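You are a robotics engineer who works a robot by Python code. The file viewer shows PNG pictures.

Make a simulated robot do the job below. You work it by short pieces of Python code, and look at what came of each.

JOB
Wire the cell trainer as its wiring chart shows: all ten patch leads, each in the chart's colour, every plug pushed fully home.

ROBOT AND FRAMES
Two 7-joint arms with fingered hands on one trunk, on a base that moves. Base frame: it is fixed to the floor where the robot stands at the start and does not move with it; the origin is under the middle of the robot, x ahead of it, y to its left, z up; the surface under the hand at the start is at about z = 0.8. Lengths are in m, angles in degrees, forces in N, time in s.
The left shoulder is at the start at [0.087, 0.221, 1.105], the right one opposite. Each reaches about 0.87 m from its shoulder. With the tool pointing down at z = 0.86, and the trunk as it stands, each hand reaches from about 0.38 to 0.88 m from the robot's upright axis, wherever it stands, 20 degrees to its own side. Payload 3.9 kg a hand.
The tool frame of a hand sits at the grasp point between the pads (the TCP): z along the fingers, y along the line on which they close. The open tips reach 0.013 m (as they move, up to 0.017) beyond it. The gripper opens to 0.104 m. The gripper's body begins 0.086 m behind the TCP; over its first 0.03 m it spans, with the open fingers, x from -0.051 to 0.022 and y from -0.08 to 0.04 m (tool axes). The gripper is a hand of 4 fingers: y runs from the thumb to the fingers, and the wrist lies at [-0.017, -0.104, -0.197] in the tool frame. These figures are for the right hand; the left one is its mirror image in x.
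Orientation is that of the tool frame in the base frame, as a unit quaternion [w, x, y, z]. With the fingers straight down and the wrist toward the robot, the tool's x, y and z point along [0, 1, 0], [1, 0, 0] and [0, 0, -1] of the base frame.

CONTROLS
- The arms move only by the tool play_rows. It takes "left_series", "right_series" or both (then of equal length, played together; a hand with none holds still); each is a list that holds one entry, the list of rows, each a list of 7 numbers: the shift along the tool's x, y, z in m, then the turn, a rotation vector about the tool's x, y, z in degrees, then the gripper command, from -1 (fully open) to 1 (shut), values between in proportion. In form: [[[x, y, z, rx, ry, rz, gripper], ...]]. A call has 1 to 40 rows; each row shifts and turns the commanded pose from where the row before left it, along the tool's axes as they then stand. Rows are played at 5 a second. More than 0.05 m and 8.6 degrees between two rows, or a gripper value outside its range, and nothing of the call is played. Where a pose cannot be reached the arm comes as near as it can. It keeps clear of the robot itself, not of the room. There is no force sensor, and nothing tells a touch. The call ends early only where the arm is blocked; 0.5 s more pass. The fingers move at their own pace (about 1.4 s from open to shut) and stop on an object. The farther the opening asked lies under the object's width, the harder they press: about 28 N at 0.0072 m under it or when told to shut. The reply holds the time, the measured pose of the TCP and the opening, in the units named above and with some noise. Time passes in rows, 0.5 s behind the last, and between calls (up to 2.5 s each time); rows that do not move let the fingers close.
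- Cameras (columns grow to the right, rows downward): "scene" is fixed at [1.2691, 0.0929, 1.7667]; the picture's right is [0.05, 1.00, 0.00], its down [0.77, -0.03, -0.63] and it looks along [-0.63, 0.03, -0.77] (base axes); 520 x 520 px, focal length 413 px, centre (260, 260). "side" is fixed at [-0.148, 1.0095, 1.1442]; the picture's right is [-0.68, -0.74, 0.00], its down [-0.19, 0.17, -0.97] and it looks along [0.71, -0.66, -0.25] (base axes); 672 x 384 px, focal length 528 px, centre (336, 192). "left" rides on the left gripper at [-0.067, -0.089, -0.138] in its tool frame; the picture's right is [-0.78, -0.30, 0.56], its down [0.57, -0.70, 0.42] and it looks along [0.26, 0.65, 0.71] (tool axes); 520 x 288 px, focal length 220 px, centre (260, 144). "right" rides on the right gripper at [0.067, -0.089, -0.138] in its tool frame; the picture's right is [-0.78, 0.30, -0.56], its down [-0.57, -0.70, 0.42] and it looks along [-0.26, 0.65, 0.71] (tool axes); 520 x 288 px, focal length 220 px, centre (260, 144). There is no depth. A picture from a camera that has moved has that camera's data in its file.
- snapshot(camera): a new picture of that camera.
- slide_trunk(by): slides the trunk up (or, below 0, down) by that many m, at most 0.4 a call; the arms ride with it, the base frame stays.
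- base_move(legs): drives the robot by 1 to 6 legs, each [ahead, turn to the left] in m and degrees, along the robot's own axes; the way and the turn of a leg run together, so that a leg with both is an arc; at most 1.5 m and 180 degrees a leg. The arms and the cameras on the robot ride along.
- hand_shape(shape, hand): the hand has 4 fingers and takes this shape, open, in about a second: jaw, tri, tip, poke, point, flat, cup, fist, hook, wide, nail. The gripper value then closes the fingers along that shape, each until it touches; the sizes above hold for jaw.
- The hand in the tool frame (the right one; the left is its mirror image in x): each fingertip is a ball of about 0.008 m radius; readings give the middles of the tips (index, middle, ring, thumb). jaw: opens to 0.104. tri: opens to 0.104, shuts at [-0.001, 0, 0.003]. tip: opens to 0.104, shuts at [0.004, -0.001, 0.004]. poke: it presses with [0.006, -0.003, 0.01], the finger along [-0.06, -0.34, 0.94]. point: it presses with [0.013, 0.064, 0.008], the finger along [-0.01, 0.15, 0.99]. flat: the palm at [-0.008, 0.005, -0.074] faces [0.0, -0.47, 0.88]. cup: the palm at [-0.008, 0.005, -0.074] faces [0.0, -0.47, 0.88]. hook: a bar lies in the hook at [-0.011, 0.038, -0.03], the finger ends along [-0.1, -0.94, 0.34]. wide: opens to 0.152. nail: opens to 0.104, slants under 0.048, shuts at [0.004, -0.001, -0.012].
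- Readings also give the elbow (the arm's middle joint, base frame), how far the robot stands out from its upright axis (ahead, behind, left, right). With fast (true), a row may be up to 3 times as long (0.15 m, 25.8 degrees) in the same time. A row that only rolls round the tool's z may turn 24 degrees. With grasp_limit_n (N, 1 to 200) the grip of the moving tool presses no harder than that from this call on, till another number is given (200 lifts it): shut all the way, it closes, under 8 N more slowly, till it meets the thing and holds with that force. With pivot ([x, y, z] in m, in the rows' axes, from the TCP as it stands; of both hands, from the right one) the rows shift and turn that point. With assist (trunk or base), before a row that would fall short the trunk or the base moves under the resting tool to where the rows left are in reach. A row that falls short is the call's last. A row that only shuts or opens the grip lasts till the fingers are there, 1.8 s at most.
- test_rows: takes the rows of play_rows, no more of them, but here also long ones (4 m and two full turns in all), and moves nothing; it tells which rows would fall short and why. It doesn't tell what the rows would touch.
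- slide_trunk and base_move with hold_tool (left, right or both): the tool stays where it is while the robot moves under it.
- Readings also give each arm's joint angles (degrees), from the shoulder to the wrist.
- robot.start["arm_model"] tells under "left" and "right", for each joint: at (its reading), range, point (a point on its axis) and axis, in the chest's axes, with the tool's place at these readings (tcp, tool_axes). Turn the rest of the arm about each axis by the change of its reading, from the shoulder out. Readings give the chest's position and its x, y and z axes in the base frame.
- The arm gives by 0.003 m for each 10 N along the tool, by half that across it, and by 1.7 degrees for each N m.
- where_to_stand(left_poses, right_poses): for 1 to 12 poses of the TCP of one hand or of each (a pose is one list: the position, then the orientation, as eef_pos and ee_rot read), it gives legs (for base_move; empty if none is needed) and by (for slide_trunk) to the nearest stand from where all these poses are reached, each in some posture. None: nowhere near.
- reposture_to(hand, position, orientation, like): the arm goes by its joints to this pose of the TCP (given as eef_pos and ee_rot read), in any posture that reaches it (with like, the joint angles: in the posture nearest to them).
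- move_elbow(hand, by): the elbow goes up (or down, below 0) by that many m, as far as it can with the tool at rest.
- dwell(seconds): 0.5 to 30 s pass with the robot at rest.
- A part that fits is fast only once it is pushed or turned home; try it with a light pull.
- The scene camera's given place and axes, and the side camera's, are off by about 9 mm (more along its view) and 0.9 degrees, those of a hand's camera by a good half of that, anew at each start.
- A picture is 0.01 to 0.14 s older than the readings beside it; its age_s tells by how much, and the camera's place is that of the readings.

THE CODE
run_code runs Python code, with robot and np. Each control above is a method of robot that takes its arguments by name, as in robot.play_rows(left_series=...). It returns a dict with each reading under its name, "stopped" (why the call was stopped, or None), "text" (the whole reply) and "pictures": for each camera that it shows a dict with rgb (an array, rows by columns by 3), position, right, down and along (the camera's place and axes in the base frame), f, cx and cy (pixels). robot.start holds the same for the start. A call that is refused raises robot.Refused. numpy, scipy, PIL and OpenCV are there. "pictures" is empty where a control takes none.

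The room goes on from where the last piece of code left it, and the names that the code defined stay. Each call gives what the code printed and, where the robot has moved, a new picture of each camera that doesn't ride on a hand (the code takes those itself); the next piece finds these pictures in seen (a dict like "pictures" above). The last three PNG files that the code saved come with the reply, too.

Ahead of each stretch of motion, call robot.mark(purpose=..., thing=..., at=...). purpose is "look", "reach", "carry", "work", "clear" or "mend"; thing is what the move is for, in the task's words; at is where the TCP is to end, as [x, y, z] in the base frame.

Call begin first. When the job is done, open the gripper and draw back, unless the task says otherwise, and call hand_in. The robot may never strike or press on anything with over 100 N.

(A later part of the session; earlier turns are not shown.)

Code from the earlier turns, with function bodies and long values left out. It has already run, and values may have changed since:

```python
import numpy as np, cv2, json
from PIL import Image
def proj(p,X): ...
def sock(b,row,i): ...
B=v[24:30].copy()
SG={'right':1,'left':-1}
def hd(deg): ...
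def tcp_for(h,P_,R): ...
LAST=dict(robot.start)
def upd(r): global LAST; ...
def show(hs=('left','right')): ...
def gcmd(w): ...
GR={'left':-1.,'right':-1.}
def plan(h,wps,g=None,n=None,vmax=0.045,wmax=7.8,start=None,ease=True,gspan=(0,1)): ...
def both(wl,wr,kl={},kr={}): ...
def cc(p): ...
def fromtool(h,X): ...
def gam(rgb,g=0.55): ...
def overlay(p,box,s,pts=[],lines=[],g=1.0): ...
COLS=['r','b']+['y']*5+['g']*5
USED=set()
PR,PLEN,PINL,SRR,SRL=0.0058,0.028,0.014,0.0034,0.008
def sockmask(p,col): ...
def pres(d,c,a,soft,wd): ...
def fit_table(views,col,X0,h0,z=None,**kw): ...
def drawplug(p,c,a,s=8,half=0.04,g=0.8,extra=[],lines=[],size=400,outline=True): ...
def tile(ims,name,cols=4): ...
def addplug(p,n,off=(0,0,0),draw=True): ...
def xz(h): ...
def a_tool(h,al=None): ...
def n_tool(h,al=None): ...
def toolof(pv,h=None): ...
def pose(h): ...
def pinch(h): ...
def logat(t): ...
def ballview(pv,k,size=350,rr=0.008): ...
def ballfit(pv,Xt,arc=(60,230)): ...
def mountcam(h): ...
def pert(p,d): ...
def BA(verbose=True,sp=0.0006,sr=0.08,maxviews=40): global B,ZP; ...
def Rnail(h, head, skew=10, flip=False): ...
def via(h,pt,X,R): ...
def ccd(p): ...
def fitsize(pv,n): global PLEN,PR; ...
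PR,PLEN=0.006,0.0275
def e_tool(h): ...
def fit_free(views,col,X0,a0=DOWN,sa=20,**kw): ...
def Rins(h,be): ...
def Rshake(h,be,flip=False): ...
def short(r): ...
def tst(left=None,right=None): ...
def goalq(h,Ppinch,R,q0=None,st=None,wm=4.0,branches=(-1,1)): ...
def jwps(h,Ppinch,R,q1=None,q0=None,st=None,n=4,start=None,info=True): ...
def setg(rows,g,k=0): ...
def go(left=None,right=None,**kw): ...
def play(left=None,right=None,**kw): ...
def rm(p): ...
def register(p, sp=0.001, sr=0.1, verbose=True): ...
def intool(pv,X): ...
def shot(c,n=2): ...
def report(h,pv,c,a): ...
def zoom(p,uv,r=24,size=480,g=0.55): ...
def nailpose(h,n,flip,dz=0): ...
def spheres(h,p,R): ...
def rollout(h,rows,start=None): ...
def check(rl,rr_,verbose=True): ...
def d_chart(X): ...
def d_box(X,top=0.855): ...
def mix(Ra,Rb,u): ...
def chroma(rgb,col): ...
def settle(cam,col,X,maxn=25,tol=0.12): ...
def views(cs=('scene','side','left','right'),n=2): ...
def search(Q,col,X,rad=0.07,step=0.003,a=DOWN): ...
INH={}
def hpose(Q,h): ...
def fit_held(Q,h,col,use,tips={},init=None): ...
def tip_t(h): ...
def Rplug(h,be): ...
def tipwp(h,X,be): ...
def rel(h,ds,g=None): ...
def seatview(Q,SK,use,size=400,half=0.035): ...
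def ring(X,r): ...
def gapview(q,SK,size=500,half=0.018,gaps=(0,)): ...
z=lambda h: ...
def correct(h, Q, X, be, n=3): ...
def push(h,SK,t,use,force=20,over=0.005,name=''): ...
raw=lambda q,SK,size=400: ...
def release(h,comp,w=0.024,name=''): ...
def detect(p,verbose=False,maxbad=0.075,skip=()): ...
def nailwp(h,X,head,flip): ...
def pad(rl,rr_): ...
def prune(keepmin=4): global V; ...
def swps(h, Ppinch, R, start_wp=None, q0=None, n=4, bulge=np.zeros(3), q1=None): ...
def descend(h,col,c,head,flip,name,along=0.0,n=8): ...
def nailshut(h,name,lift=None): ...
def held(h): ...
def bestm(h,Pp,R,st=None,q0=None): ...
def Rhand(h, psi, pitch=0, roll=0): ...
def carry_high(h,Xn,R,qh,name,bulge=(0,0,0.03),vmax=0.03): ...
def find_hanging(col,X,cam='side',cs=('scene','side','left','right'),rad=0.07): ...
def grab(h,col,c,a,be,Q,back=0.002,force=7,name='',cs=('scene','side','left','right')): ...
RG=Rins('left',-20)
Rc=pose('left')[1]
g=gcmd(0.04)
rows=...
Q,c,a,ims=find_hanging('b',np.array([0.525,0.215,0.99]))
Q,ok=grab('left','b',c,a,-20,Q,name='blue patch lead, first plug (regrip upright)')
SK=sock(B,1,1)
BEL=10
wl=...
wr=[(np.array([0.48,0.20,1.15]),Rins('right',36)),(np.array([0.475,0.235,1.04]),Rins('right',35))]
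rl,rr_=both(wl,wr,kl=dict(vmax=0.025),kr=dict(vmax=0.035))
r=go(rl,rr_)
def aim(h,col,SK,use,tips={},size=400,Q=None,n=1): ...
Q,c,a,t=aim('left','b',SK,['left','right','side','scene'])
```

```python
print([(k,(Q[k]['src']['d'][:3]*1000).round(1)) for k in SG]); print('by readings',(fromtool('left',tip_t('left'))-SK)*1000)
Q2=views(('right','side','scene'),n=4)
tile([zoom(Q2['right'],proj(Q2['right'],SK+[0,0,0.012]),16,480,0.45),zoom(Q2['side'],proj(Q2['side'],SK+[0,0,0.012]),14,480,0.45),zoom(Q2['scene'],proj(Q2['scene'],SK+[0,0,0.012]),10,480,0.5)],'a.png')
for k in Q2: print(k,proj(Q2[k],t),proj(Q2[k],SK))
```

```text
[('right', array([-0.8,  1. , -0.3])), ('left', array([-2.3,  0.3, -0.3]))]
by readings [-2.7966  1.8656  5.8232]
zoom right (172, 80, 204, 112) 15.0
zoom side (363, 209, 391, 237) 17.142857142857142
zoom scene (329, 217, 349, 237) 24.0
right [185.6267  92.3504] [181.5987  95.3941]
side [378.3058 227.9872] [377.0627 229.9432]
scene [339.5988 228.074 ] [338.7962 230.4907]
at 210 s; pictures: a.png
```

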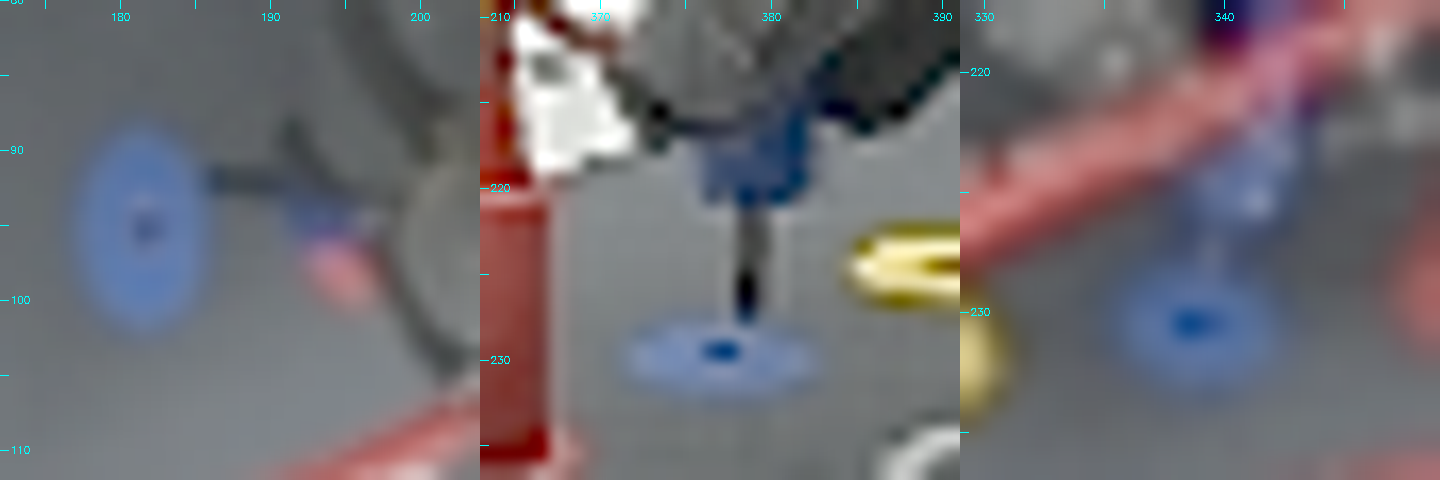

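```python
def push(h,SK,t,use,force=20,over=0.0075,name=''):
    d=SK-t; robot.mark(purpose='work',thing=name,at=(pose(h)[0]+d+[0,0,-0.014]).tolist()); f0=np.array(LAST[h+'_fingertips'])
    r=play(**{h:rel(h,[[d[0],d[1],-0.001],[0,0,(d[2]+0.001)/2],[0,0,(d[2]+0.001)/2],[0,0,-0.0025],[0,0,-0.0025]])}); f1=np.array(r[h+'_fingertips']); print('finger shift',np.abs(f1-f0)[[0,1,3]].max().round(4))
    Q=views(use,n=1); ims=[gapview(Q[k],SK,250,half=0.025) for k in use]; z1=pose(h)[0]
    c,a=fit_held(Q,h,COLS[push.i],use,init=INH[h]); t2=c+a*(PLEN/2+PINL); print('entered',((t2-SK)*1000).round(1))
    if t2[2]-SK[2]>-0.002 or a[2]>-0.985: print('NOT ENTERED'); tile(ims,'a.png'); return Q,None
    dz=0.009+over
    r=play(**{h:rel(h,[[0,0,0]]*2+[[0,0,-dz/6]]*6)},grasp_limit_n=force); print(np.array(r[h+'_fingertips'])[[0,1,3]].tolist())
    Q=views(use[:1]+[k for k in use[1:] if k!='scene'],n=2); mv=pose(h)[0]-z1; print('moved',(mv*1000).round(1),'of',dz)
    tile(ims+[x for k in Q for x in ([gapview(Q[k],SK,250)]+([raw(Q[k],SK,250)] if k==h else []))],'a.png',4); return Q,dz+mv[2]
def insert(h,row,i,be,Q,use,name):
    SK=sock(B,row,i); col=COLS[i]; push.i=i
    r=go(**{h:correct(h,Q,SK+[0,0,0.004],be)})
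    Q,c,a,t=aim(h,col,SK,use,size=300); Image.open('a.png').save('b.png')
    if np.linalg.norm((t-SK)[:2])>0.0025 or a[2]>-0.996: print('NOT PUSHED'); return Q,None
    return push(h,SK,t,use,name=name)
def clicks(Q,h,col,use,tips): return fit_held(Q,h,col,use,tips,init=INH[h])
clicks(Q,'left','b',['left','right','side','scene'],{'right':np.array((185.6,91.7)),'side':np.array((378.5,227.9))})
Q,comp=insert('left',1,1,BEL,Q,['left','right','side','scene'],'blue patch lead, plug into MINUS')
```

```text
left c [ 0.4 -3.3  6.4] alpha 55.7 ay -5.3 grip above base 16.7 tip [-15.2  -5.9  29.2] a_w [-0.012  0.029 -1.   ]
left c [ 0.6 -3.6  7. ] alpha 56.0 ay -6.4 grip above base 17.1 tip [-14.8  -6.7  29.9] a_w [ 0.001  0.025 -1.   ]
tip - socket [0.2 0.5 3.1] socks [11, 10]
finger shift 0.0
left c [ 1.1 -3.8  6.5] alpha 56.1 ay -7.7 grip above base 16.5 tip [-14.3  -7.6  29.3] a_w [-0.002  0.05  -0.999]
entered [-0.1  1.2 -3.5]
[[-0.0075, -0.0003, 0.0025], [0.0113, 0.0077, 0.0037], [0.0047, -0.014, 0.0026]]
moved [ -0.4  -1.5 -13.5] of 0.0165
at 214 s; pictures: scene, side, b.png, a.png
```

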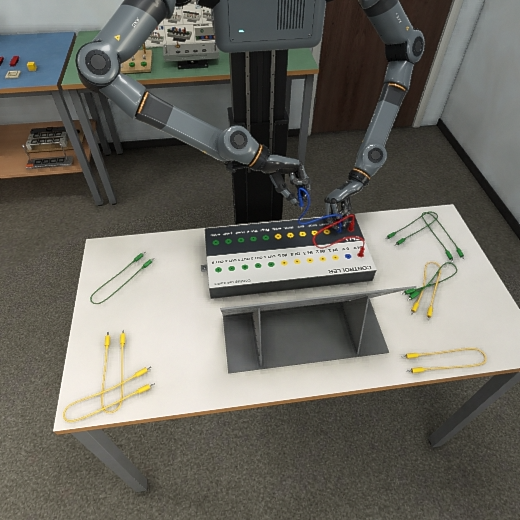

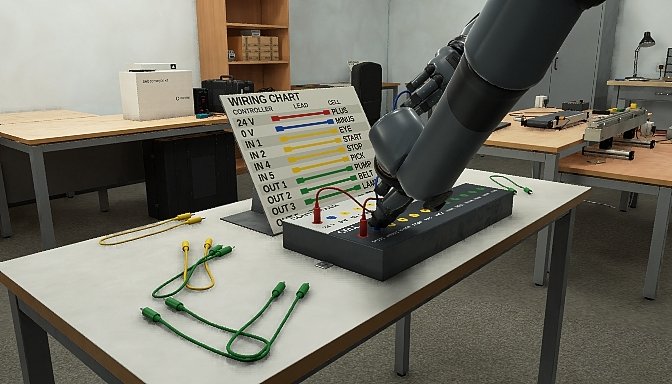

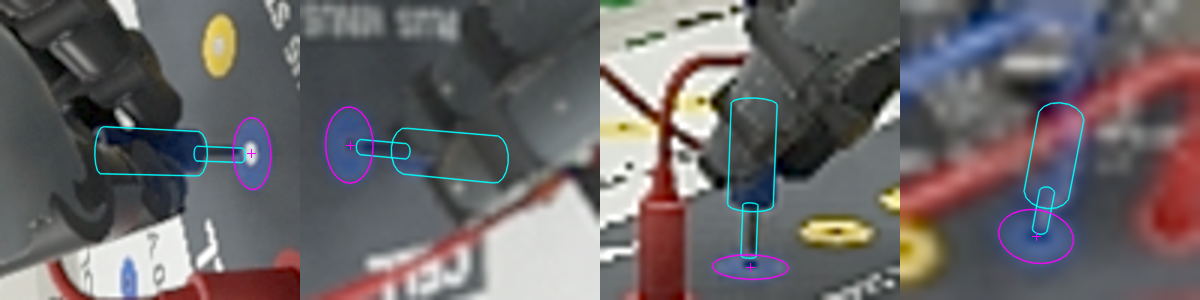

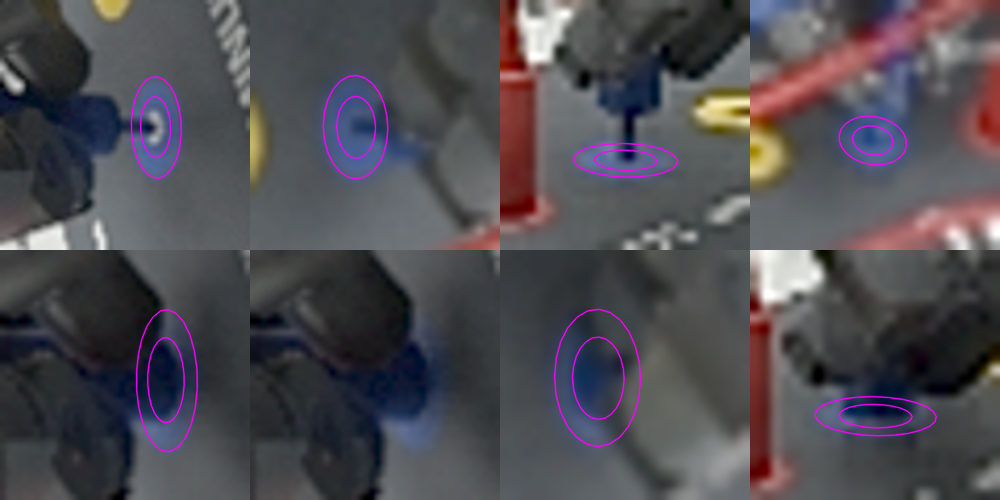

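```python
import inspect
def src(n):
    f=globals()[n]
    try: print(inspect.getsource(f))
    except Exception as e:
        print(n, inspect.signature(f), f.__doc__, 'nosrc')
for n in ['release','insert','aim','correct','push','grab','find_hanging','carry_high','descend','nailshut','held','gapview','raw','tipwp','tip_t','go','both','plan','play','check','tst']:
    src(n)
```

```text
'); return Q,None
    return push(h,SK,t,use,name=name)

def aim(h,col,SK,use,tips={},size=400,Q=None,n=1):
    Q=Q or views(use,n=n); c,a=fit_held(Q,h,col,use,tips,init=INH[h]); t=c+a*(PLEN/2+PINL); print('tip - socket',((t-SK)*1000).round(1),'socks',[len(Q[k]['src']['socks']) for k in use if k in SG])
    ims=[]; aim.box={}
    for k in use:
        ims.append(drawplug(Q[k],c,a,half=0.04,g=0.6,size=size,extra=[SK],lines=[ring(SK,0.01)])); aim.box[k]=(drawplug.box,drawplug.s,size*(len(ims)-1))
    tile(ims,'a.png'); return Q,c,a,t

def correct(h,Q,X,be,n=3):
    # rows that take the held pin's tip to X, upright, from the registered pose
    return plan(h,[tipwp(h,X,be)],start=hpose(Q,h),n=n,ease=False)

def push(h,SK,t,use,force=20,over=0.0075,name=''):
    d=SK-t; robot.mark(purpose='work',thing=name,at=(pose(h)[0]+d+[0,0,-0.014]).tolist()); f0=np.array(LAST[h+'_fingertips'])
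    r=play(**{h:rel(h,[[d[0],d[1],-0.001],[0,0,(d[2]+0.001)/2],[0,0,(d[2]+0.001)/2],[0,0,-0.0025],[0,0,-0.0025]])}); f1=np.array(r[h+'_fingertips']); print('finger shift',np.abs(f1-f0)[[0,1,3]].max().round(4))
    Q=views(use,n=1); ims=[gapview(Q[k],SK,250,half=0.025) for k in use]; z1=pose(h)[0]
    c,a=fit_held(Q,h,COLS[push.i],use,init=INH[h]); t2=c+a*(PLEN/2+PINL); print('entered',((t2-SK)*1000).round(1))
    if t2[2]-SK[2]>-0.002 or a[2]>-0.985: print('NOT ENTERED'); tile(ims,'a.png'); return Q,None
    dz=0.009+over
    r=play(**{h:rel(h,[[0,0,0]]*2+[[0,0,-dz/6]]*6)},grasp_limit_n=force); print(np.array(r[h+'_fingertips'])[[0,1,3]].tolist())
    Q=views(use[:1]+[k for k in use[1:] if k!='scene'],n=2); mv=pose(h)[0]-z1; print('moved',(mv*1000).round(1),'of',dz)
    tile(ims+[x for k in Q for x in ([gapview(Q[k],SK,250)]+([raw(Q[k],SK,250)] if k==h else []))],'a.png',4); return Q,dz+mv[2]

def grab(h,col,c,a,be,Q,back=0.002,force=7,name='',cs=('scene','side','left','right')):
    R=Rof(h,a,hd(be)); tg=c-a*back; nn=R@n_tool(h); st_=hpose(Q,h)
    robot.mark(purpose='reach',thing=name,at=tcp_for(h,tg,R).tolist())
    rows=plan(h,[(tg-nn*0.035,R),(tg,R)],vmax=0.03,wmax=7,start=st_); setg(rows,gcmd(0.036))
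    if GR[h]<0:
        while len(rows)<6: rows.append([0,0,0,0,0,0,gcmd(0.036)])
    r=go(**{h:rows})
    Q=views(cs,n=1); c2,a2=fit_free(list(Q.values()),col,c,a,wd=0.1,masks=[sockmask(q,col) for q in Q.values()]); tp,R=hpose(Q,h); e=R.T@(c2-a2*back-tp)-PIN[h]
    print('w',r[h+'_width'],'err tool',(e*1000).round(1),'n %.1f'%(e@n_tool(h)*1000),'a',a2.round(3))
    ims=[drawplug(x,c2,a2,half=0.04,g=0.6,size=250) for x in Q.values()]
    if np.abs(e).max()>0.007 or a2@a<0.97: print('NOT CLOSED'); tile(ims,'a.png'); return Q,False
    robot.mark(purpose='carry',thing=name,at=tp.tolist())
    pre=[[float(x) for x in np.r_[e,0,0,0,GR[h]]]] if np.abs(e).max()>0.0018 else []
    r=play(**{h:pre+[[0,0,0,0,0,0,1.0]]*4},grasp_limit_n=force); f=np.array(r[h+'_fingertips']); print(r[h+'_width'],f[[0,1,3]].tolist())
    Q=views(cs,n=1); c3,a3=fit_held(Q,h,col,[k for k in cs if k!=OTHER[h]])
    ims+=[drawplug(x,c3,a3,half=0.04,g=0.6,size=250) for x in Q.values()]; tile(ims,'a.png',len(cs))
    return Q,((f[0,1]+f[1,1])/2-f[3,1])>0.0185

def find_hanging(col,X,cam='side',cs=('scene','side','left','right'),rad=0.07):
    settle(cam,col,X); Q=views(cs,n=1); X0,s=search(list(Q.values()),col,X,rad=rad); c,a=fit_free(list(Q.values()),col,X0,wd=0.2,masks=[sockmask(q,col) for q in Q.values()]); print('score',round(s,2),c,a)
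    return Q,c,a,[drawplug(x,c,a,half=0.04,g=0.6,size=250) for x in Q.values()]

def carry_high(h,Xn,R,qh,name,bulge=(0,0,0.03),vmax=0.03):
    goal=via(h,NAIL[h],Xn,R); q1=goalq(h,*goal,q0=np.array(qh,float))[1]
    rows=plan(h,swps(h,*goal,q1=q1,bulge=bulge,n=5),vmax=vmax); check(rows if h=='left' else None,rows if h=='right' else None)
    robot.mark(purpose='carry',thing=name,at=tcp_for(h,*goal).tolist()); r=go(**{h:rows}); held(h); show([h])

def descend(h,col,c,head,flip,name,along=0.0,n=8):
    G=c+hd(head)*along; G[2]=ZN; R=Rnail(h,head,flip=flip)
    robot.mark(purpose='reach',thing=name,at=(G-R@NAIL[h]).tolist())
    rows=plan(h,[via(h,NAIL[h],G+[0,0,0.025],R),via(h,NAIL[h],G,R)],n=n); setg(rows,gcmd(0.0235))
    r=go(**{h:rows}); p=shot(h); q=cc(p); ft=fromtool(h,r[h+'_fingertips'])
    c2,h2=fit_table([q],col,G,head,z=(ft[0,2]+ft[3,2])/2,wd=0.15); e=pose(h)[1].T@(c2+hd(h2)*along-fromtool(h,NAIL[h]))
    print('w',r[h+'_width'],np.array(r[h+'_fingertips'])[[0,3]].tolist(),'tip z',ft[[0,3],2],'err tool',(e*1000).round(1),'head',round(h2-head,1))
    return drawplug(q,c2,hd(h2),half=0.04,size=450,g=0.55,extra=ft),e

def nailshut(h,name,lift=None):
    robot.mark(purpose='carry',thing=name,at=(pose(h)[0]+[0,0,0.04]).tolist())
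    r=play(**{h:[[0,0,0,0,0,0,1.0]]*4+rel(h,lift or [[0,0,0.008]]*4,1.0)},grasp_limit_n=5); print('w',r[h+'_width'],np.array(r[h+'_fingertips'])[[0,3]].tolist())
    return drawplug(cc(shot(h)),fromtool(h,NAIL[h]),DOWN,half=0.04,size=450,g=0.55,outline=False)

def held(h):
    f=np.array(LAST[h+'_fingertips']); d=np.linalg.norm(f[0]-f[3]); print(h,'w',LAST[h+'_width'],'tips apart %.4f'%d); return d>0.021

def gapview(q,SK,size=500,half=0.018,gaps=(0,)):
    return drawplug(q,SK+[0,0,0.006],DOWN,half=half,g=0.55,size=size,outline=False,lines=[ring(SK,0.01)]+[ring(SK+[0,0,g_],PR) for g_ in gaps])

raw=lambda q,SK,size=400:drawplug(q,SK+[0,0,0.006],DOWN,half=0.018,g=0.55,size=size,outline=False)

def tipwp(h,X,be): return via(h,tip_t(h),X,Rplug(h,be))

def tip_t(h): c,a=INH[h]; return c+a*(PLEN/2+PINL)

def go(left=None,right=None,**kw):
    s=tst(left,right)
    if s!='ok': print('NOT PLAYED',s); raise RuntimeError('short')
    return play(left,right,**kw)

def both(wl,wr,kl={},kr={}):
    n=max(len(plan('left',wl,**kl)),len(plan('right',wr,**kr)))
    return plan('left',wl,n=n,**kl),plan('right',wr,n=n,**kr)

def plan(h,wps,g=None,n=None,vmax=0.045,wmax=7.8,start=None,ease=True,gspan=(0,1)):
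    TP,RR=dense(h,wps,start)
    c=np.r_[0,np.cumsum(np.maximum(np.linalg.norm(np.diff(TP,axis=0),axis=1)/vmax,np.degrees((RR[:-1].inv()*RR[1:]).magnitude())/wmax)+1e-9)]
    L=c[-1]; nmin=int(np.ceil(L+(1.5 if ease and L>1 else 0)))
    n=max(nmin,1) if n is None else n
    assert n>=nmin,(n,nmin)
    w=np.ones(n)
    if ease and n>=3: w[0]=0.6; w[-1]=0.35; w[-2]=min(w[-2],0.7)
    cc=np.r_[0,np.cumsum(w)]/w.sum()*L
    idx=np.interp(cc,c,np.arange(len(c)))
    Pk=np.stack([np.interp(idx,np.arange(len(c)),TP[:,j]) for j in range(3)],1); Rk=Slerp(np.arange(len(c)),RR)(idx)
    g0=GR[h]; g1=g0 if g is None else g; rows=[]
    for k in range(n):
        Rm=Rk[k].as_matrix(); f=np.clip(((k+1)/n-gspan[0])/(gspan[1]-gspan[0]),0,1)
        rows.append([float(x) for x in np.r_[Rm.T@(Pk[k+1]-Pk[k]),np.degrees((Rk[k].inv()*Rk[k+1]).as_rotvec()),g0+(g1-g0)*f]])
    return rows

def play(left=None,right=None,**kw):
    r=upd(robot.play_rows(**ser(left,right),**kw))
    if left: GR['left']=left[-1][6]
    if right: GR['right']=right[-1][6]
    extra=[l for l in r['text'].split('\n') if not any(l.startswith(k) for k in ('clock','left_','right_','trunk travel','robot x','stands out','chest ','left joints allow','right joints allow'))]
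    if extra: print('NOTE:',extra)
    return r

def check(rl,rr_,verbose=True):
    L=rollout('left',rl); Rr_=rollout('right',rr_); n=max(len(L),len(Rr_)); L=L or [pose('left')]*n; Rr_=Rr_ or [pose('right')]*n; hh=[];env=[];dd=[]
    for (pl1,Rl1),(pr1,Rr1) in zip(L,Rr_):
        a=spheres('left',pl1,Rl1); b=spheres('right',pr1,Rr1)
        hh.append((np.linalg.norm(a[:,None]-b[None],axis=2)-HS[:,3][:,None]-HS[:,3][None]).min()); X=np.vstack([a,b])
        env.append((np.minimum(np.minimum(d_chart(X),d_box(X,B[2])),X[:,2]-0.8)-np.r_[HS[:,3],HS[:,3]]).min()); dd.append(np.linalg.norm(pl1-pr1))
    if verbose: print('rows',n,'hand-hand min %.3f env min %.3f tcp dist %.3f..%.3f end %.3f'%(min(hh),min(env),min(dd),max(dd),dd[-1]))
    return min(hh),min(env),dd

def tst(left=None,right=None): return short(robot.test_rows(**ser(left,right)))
at 214 s; pictures: none, as the robot has not moved
```

```python
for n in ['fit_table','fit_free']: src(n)
Q=views(n=2)
Image.fromarray(np.vstack([np.hstack([gam(Q['left']['rgb'],0.7),gam(Q['right']['rgb'],0.7)])])).resize((1560,432),Image.BICUBIC).save('a.png')
Image.fromarray(gam(Q['scene']['rgb'],0.8)).resize((1040,1040),Image.BICUBIC).save('b.png')
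Image.fromarray(gam(Q['side']['rgb'],0.8)).resize((1344,768),Image.BICUBIC).save('c.png')
show(); print(comp,BEL,SK)
```

```text
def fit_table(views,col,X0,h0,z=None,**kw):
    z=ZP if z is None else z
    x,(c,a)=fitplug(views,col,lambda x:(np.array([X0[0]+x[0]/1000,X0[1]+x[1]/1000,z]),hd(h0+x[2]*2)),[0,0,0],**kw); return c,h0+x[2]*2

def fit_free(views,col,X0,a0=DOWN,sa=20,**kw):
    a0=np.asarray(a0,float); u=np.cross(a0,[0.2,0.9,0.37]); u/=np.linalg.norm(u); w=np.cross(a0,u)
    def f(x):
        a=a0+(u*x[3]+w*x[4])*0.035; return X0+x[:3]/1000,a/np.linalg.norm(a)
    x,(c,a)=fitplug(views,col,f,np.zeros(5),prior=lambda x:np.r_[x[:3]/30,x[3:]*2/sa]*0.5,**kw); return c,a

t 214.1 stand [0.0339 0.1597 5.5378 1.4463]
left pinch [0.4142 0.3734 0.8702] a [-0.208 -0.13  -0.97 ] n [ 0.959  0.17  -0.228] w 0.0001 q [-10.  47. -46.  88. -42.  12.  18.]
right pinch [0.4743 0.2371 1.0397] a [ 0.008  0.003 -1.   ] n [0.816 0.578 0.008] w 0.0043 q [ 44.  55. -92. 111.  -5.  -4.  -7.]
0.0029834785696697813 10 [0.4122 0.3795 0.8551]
at 214 s; pictures: a.png, b.png, c.png
```

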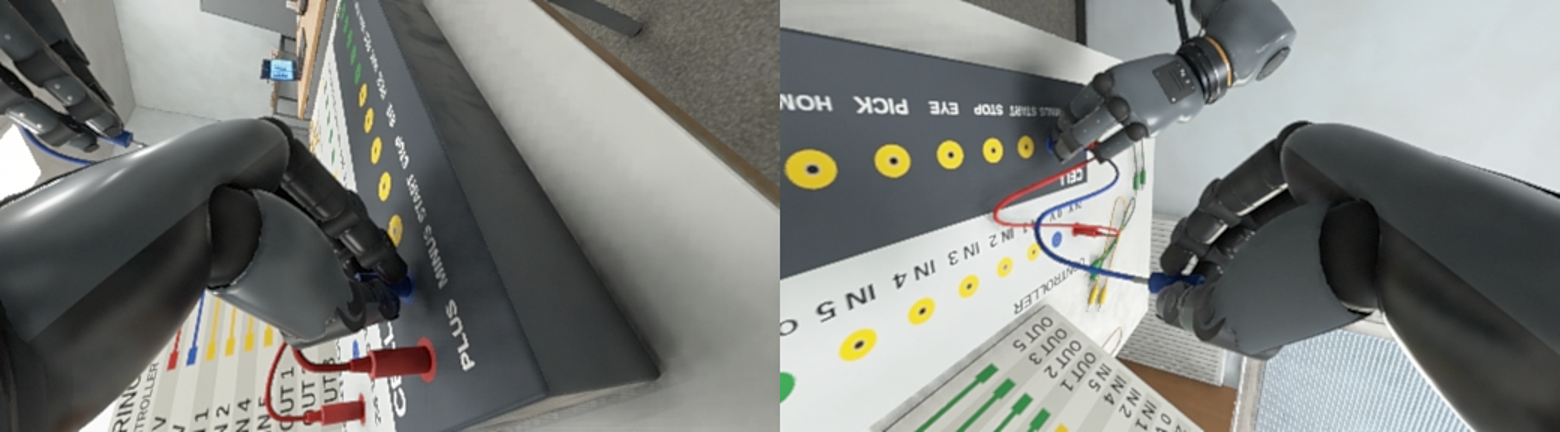

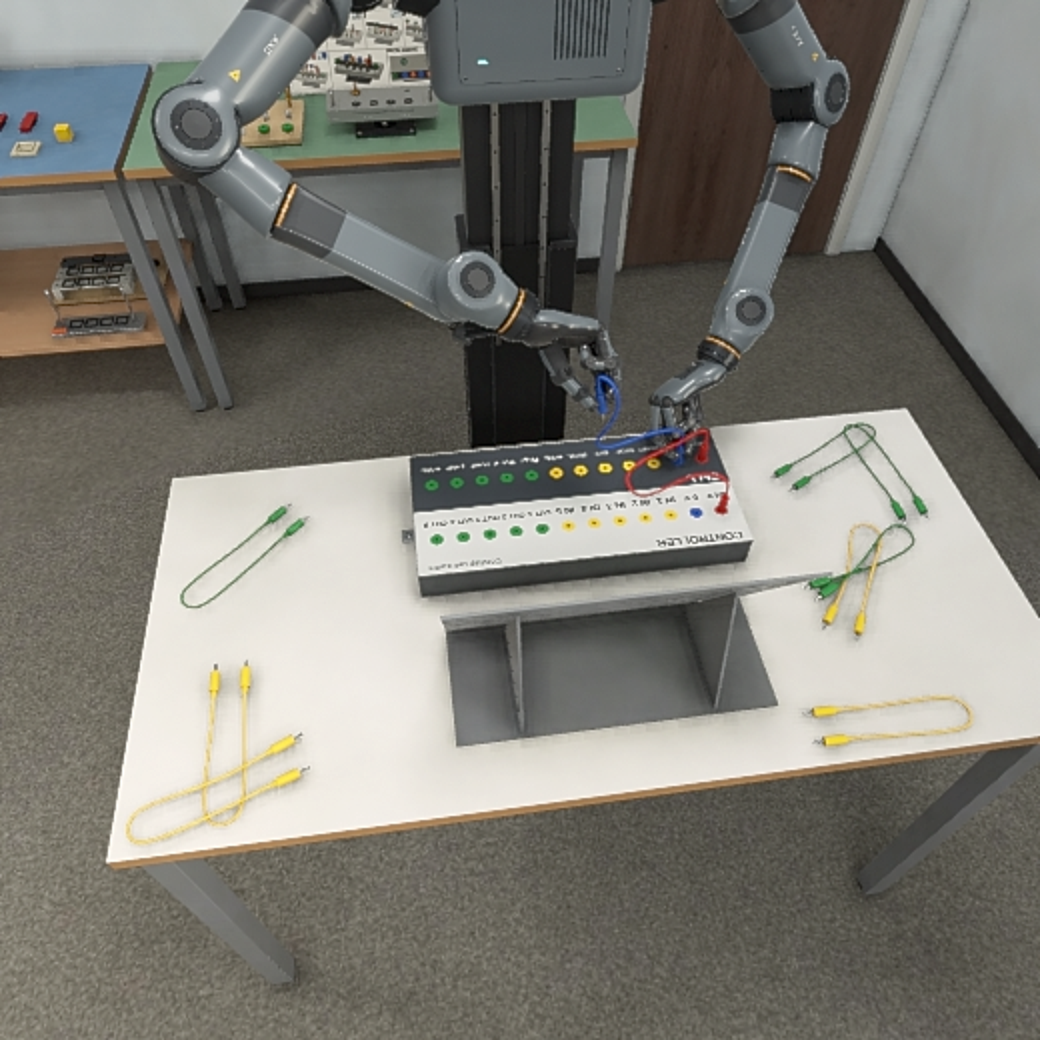

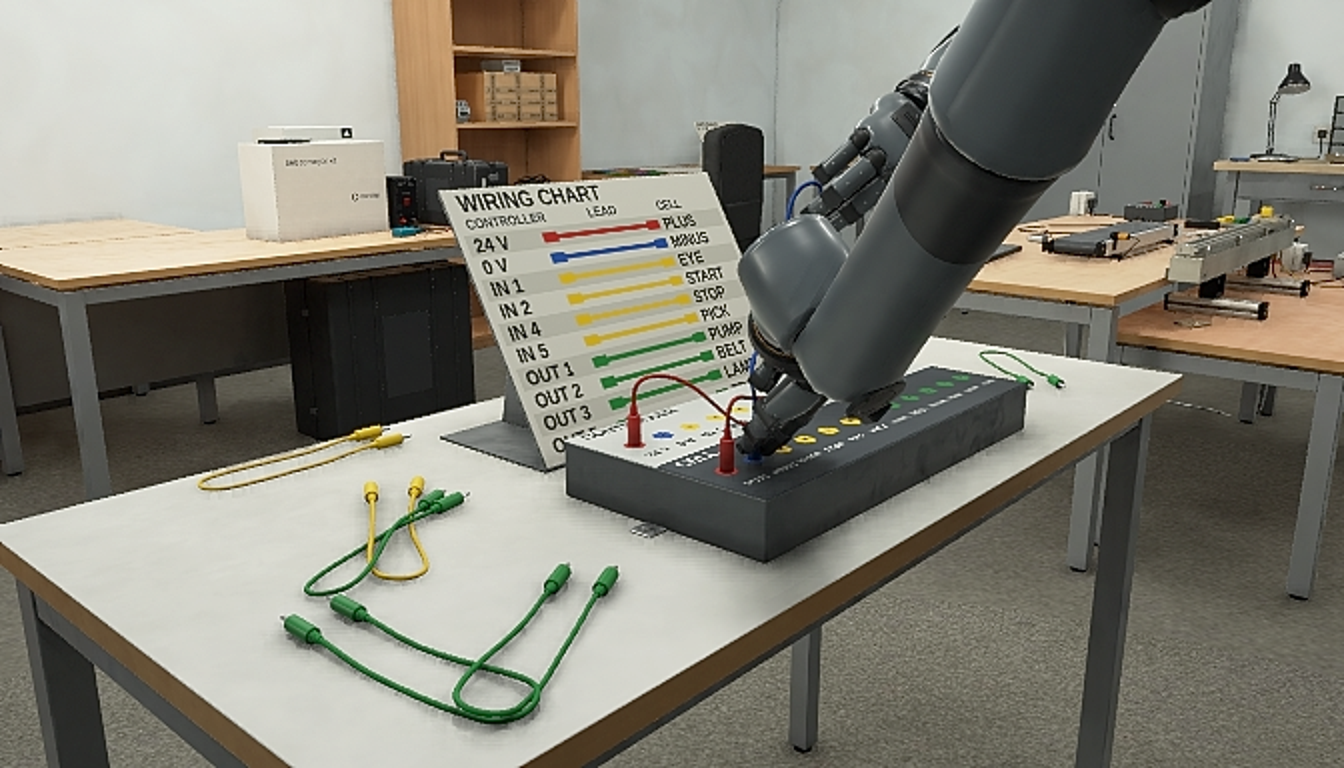

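```python
release('left',comp,name='blue plug in MINUS')
Q=views(('left','side','right'),n=3)
tile([f(Q[k],SK,400) for k in ('left','side','right') for f in (gapview,raw)],'a.png',2)
print(LAST['left_fingertips'])
```

```text
rose [ 1.1 -0.6 -1.4] 0.0252
[[-0.0086, 0.0201, 0.0042], [0.0105, 0.0197, 0.004], [0.0299, -0.0071, -0.0523], [-0.0002, -0.0208, 0.0039]]
at 216 s; pictures: scene, side, a.png
```

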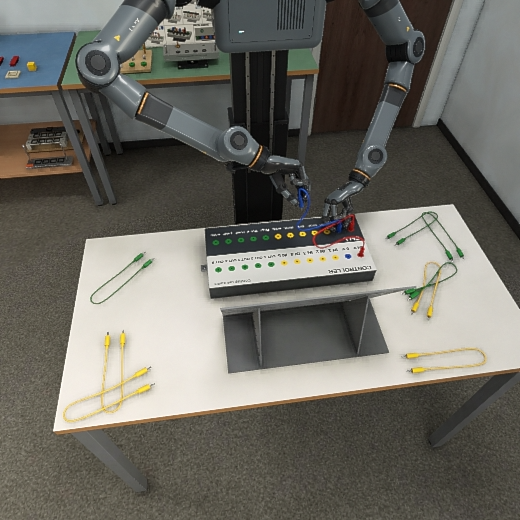

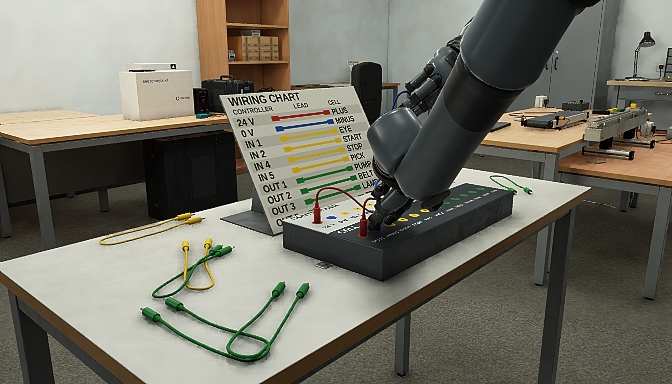

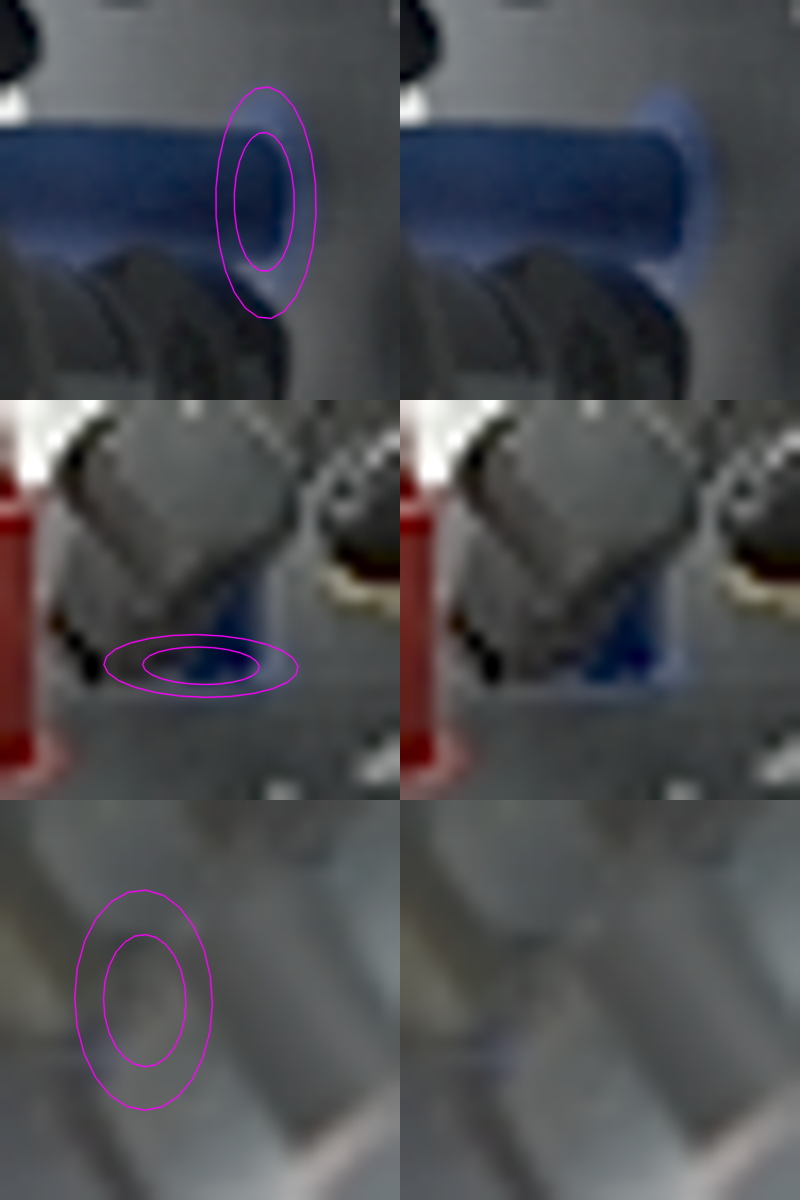

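```python
USED.add((1,1))
SK=sock(B,0,1); print(SK)
pl,Rl=pose('left'); P0=pinch('left'); nl=hd(10)
wl=[(P0-nl*0.03+[0,0,0.03],Rl),(P0-nl*0.05+[0,0.02,0.08],Rl),(np.array([0.40,0.53,1.02]),Rins('left',-15))]
rl=plan('left',wl,vmax=0.03)
wr=[tipwp('right',[0.52,0.31,0.985],35),tipwp('right',SK+[0.014,0.0,0.07],35),tipwp('right',SK+[0.003,0,0.025],35),tipwp('right',SK+[0,0,0.006],35)]
rr_=plan('right',wr,vmax=0.022)
rr_=[[0,0,0,0,0,0,1.0]]*3+rr_
rl,rr_=pad(rl,rr_); check(rl,rr_); print(tst(rl,rr_))
```

```text
[0.5171 0.3892 0.8551]
rows 17 hand-hand min 0.066 env min 0.006 tcp dist 0.205..0.228 end 0.228
ok
at 216 s; pictures: scene, side
```

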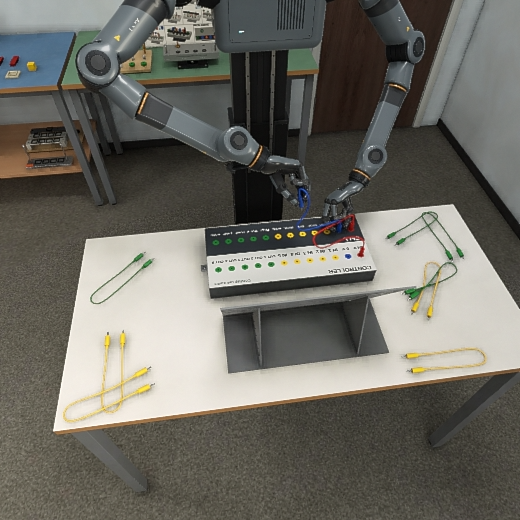

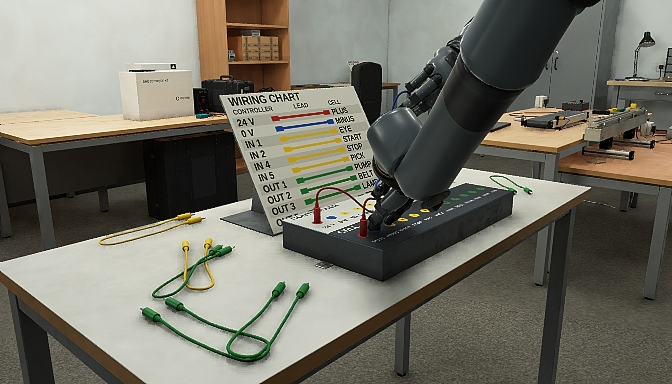

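```python
robot.mark(purpose='carry',thing='blue plug to 0V (left hand draws back)',at=tcp_for('right',*wr[-1]).tolist())
r=go(rl,rr_); show()
Q,c,a,t=aim('right','b',SK,['right','left','side','scene'],size=350)
Image.fromarray(np.vstack([np.hstack([gam(Q['left']['rgb'],0.7),gam(Q['right']['rgb'],0.7)])])).resize((1560,432),Image.BICUBIC).save('b.png')
```

```text
t 219.8 stand [0.0353 0.1609 5.5145 1.4447]
left pinch [0.401  0.5315 1.0191] a [-0.006  0.    -1.   ] n [ 0.967 -0.255 -0.006] w 0.0253 q [-24.  71. -20.  94. -36.  49.   2.]
right pinch [0.5159 0.3867 0.8917] a [-0.117 -0.159 -0.98 ] n [ 0.804  0.564 -0.187] w 0.0043 q [  57.    9. -111.   57.   18.    5.   -3.]
right c [-0.6  2.7  6.7] alpha 56.2 ay 1.4 grip above base 16.2 tip [14.8  3.3 29.7] a_w [ 0.069  0.003 -0.998]
tip - socket [-1.1 -1.   5.3] socks [4, 11]
at 220 s; pictures: scene, side, a.png, b.png
```

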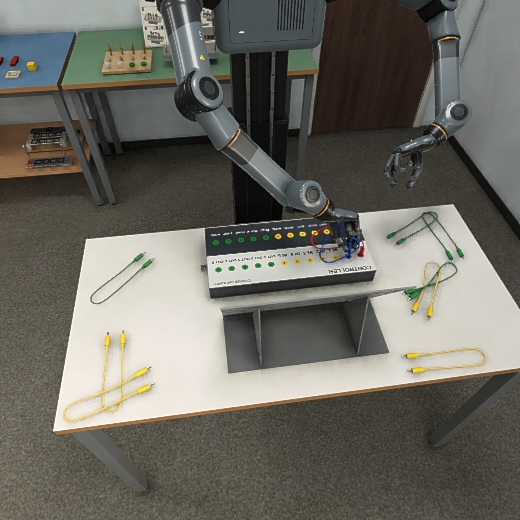

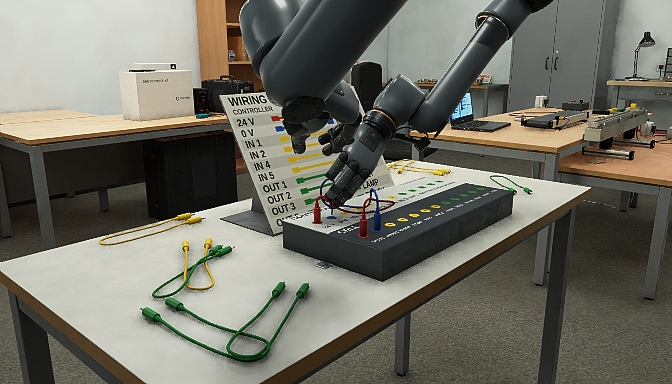

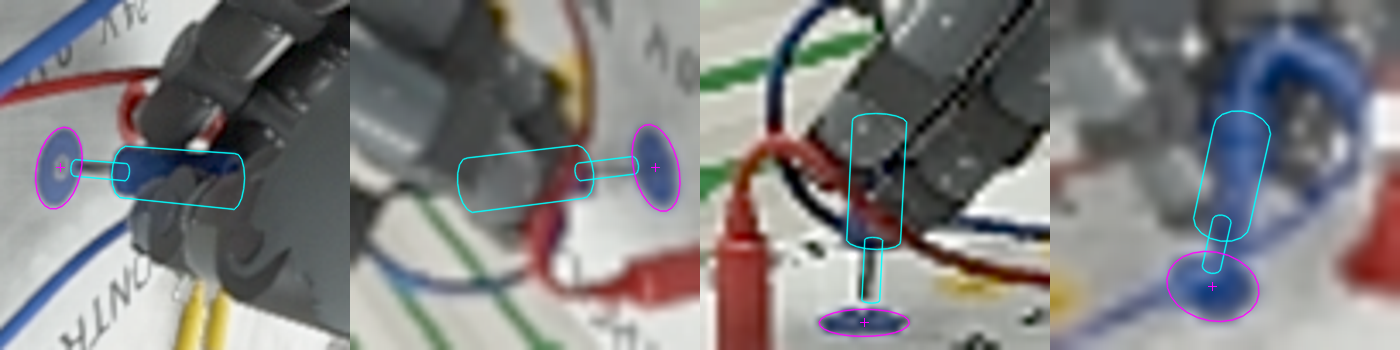

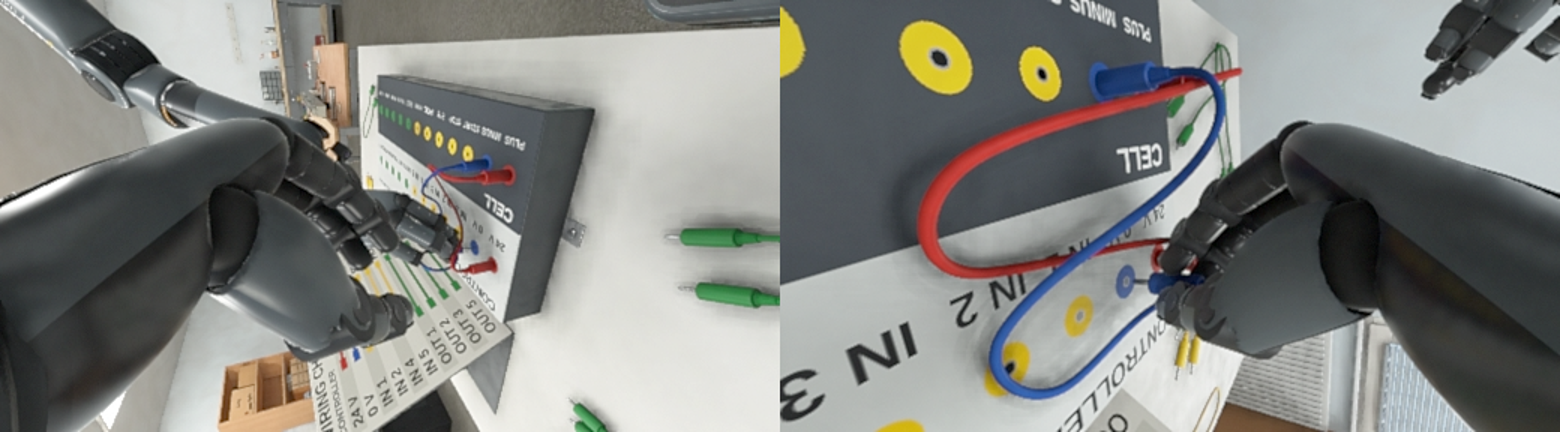

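```python
def tipuv(k,x,y):
    box,s,x0=aim.box[k]; return np.array([box[0]+(x-x0)/s,box[1]+y/s])
tips={'side':tipuv('side',866,300)}
Q,c,a,t=aim('right','b',SK,['right','left','side','scene'],tips=tips,size=350,Q=Q)
Q,comp=insert('right',0,1,35,Q,['right','left','side','scene'],'blue plug into 0V')
print(comp)
```

```text
right c [-0.7  2.7  6.8] alpha 58.0 ay 2.1 grip above base 16.4 tip [14.1  3.7 30.3] a_w [ 0.087  0.032 -0.996]
tip - socket [-0.5 -0.1  5.3] socks [4, 11]
right c [-0.7  2.8  7. ] alpha 56.7 ay 1.6 grip above base 16.5 tip [14.6  3.6 30.2] a_w [-0.016 -0.023 -1.   ]
tip - socket [-0.1 -0.6  3.6] socks [4, 12]
finger shift 0.0007
right c [-0.5  2.6  6.2] alpha 55.6 ay 1.0 grip above base 16.1 tip [15.2  3.1 29.1] a_w [-0.026 -0.043 -0.999]
entered [-0.1 -0.9 -2.8]
[[0.0083, 0.0099, 0.0039], [-0.0111, 0.0113, 0.0043], [0.0005, -0.0081, 0.0028]]
moved [ -0.7  -1.  -10.9] of 0.0165
0.0056477300848250395
at 224 s; pictures: scene, side, b.png, a.png
```

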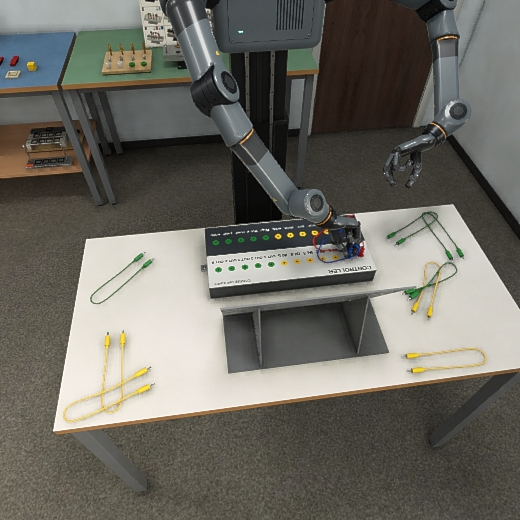

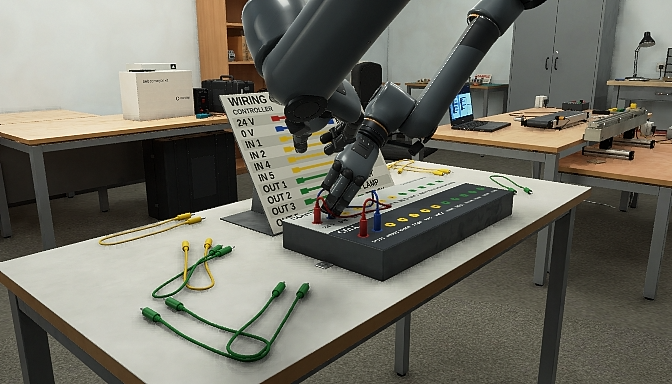

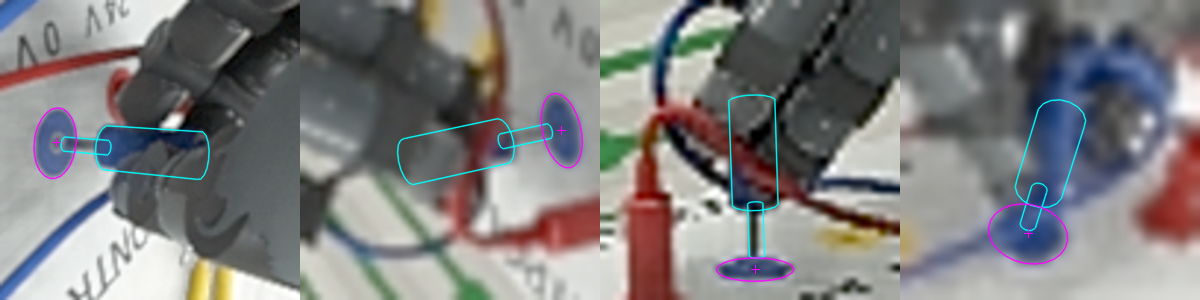

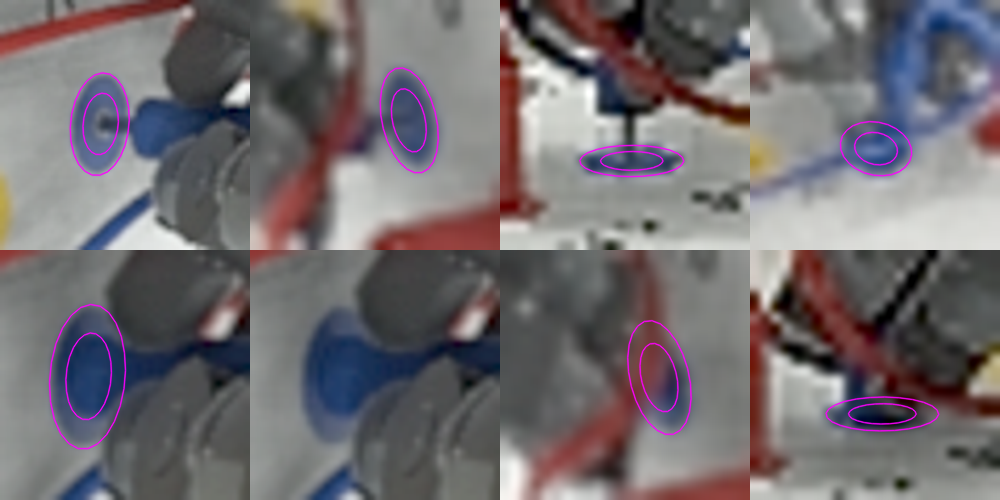

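```python
release('right',comp,name='blue plug in 0V'); USED.add((0,1))
Q=views(n=3)
tile([f(Q[k],SK,300) for k in ('right','side') for f in (gapview,raw)],'a.png',4)
S=cc(shot('side',8)); C=cc(shot('scene',8))
Image.fromarray(gam(S['rgb'],0.8)).crop((90,200,330,370)).resize((1440,1020),Image.BICUBIC).save('b.png')
Image.fromarray(gam(C['rgb'],1.0)).crop((375,200,505,385)).resize((780,1110),Image.BICUBIC).save('c.png')
```

```text
rose [-0.4  0.2 -0.3] 0.0255
at 226 s; pictures: scene, side, a.png, b.png, c.png
```

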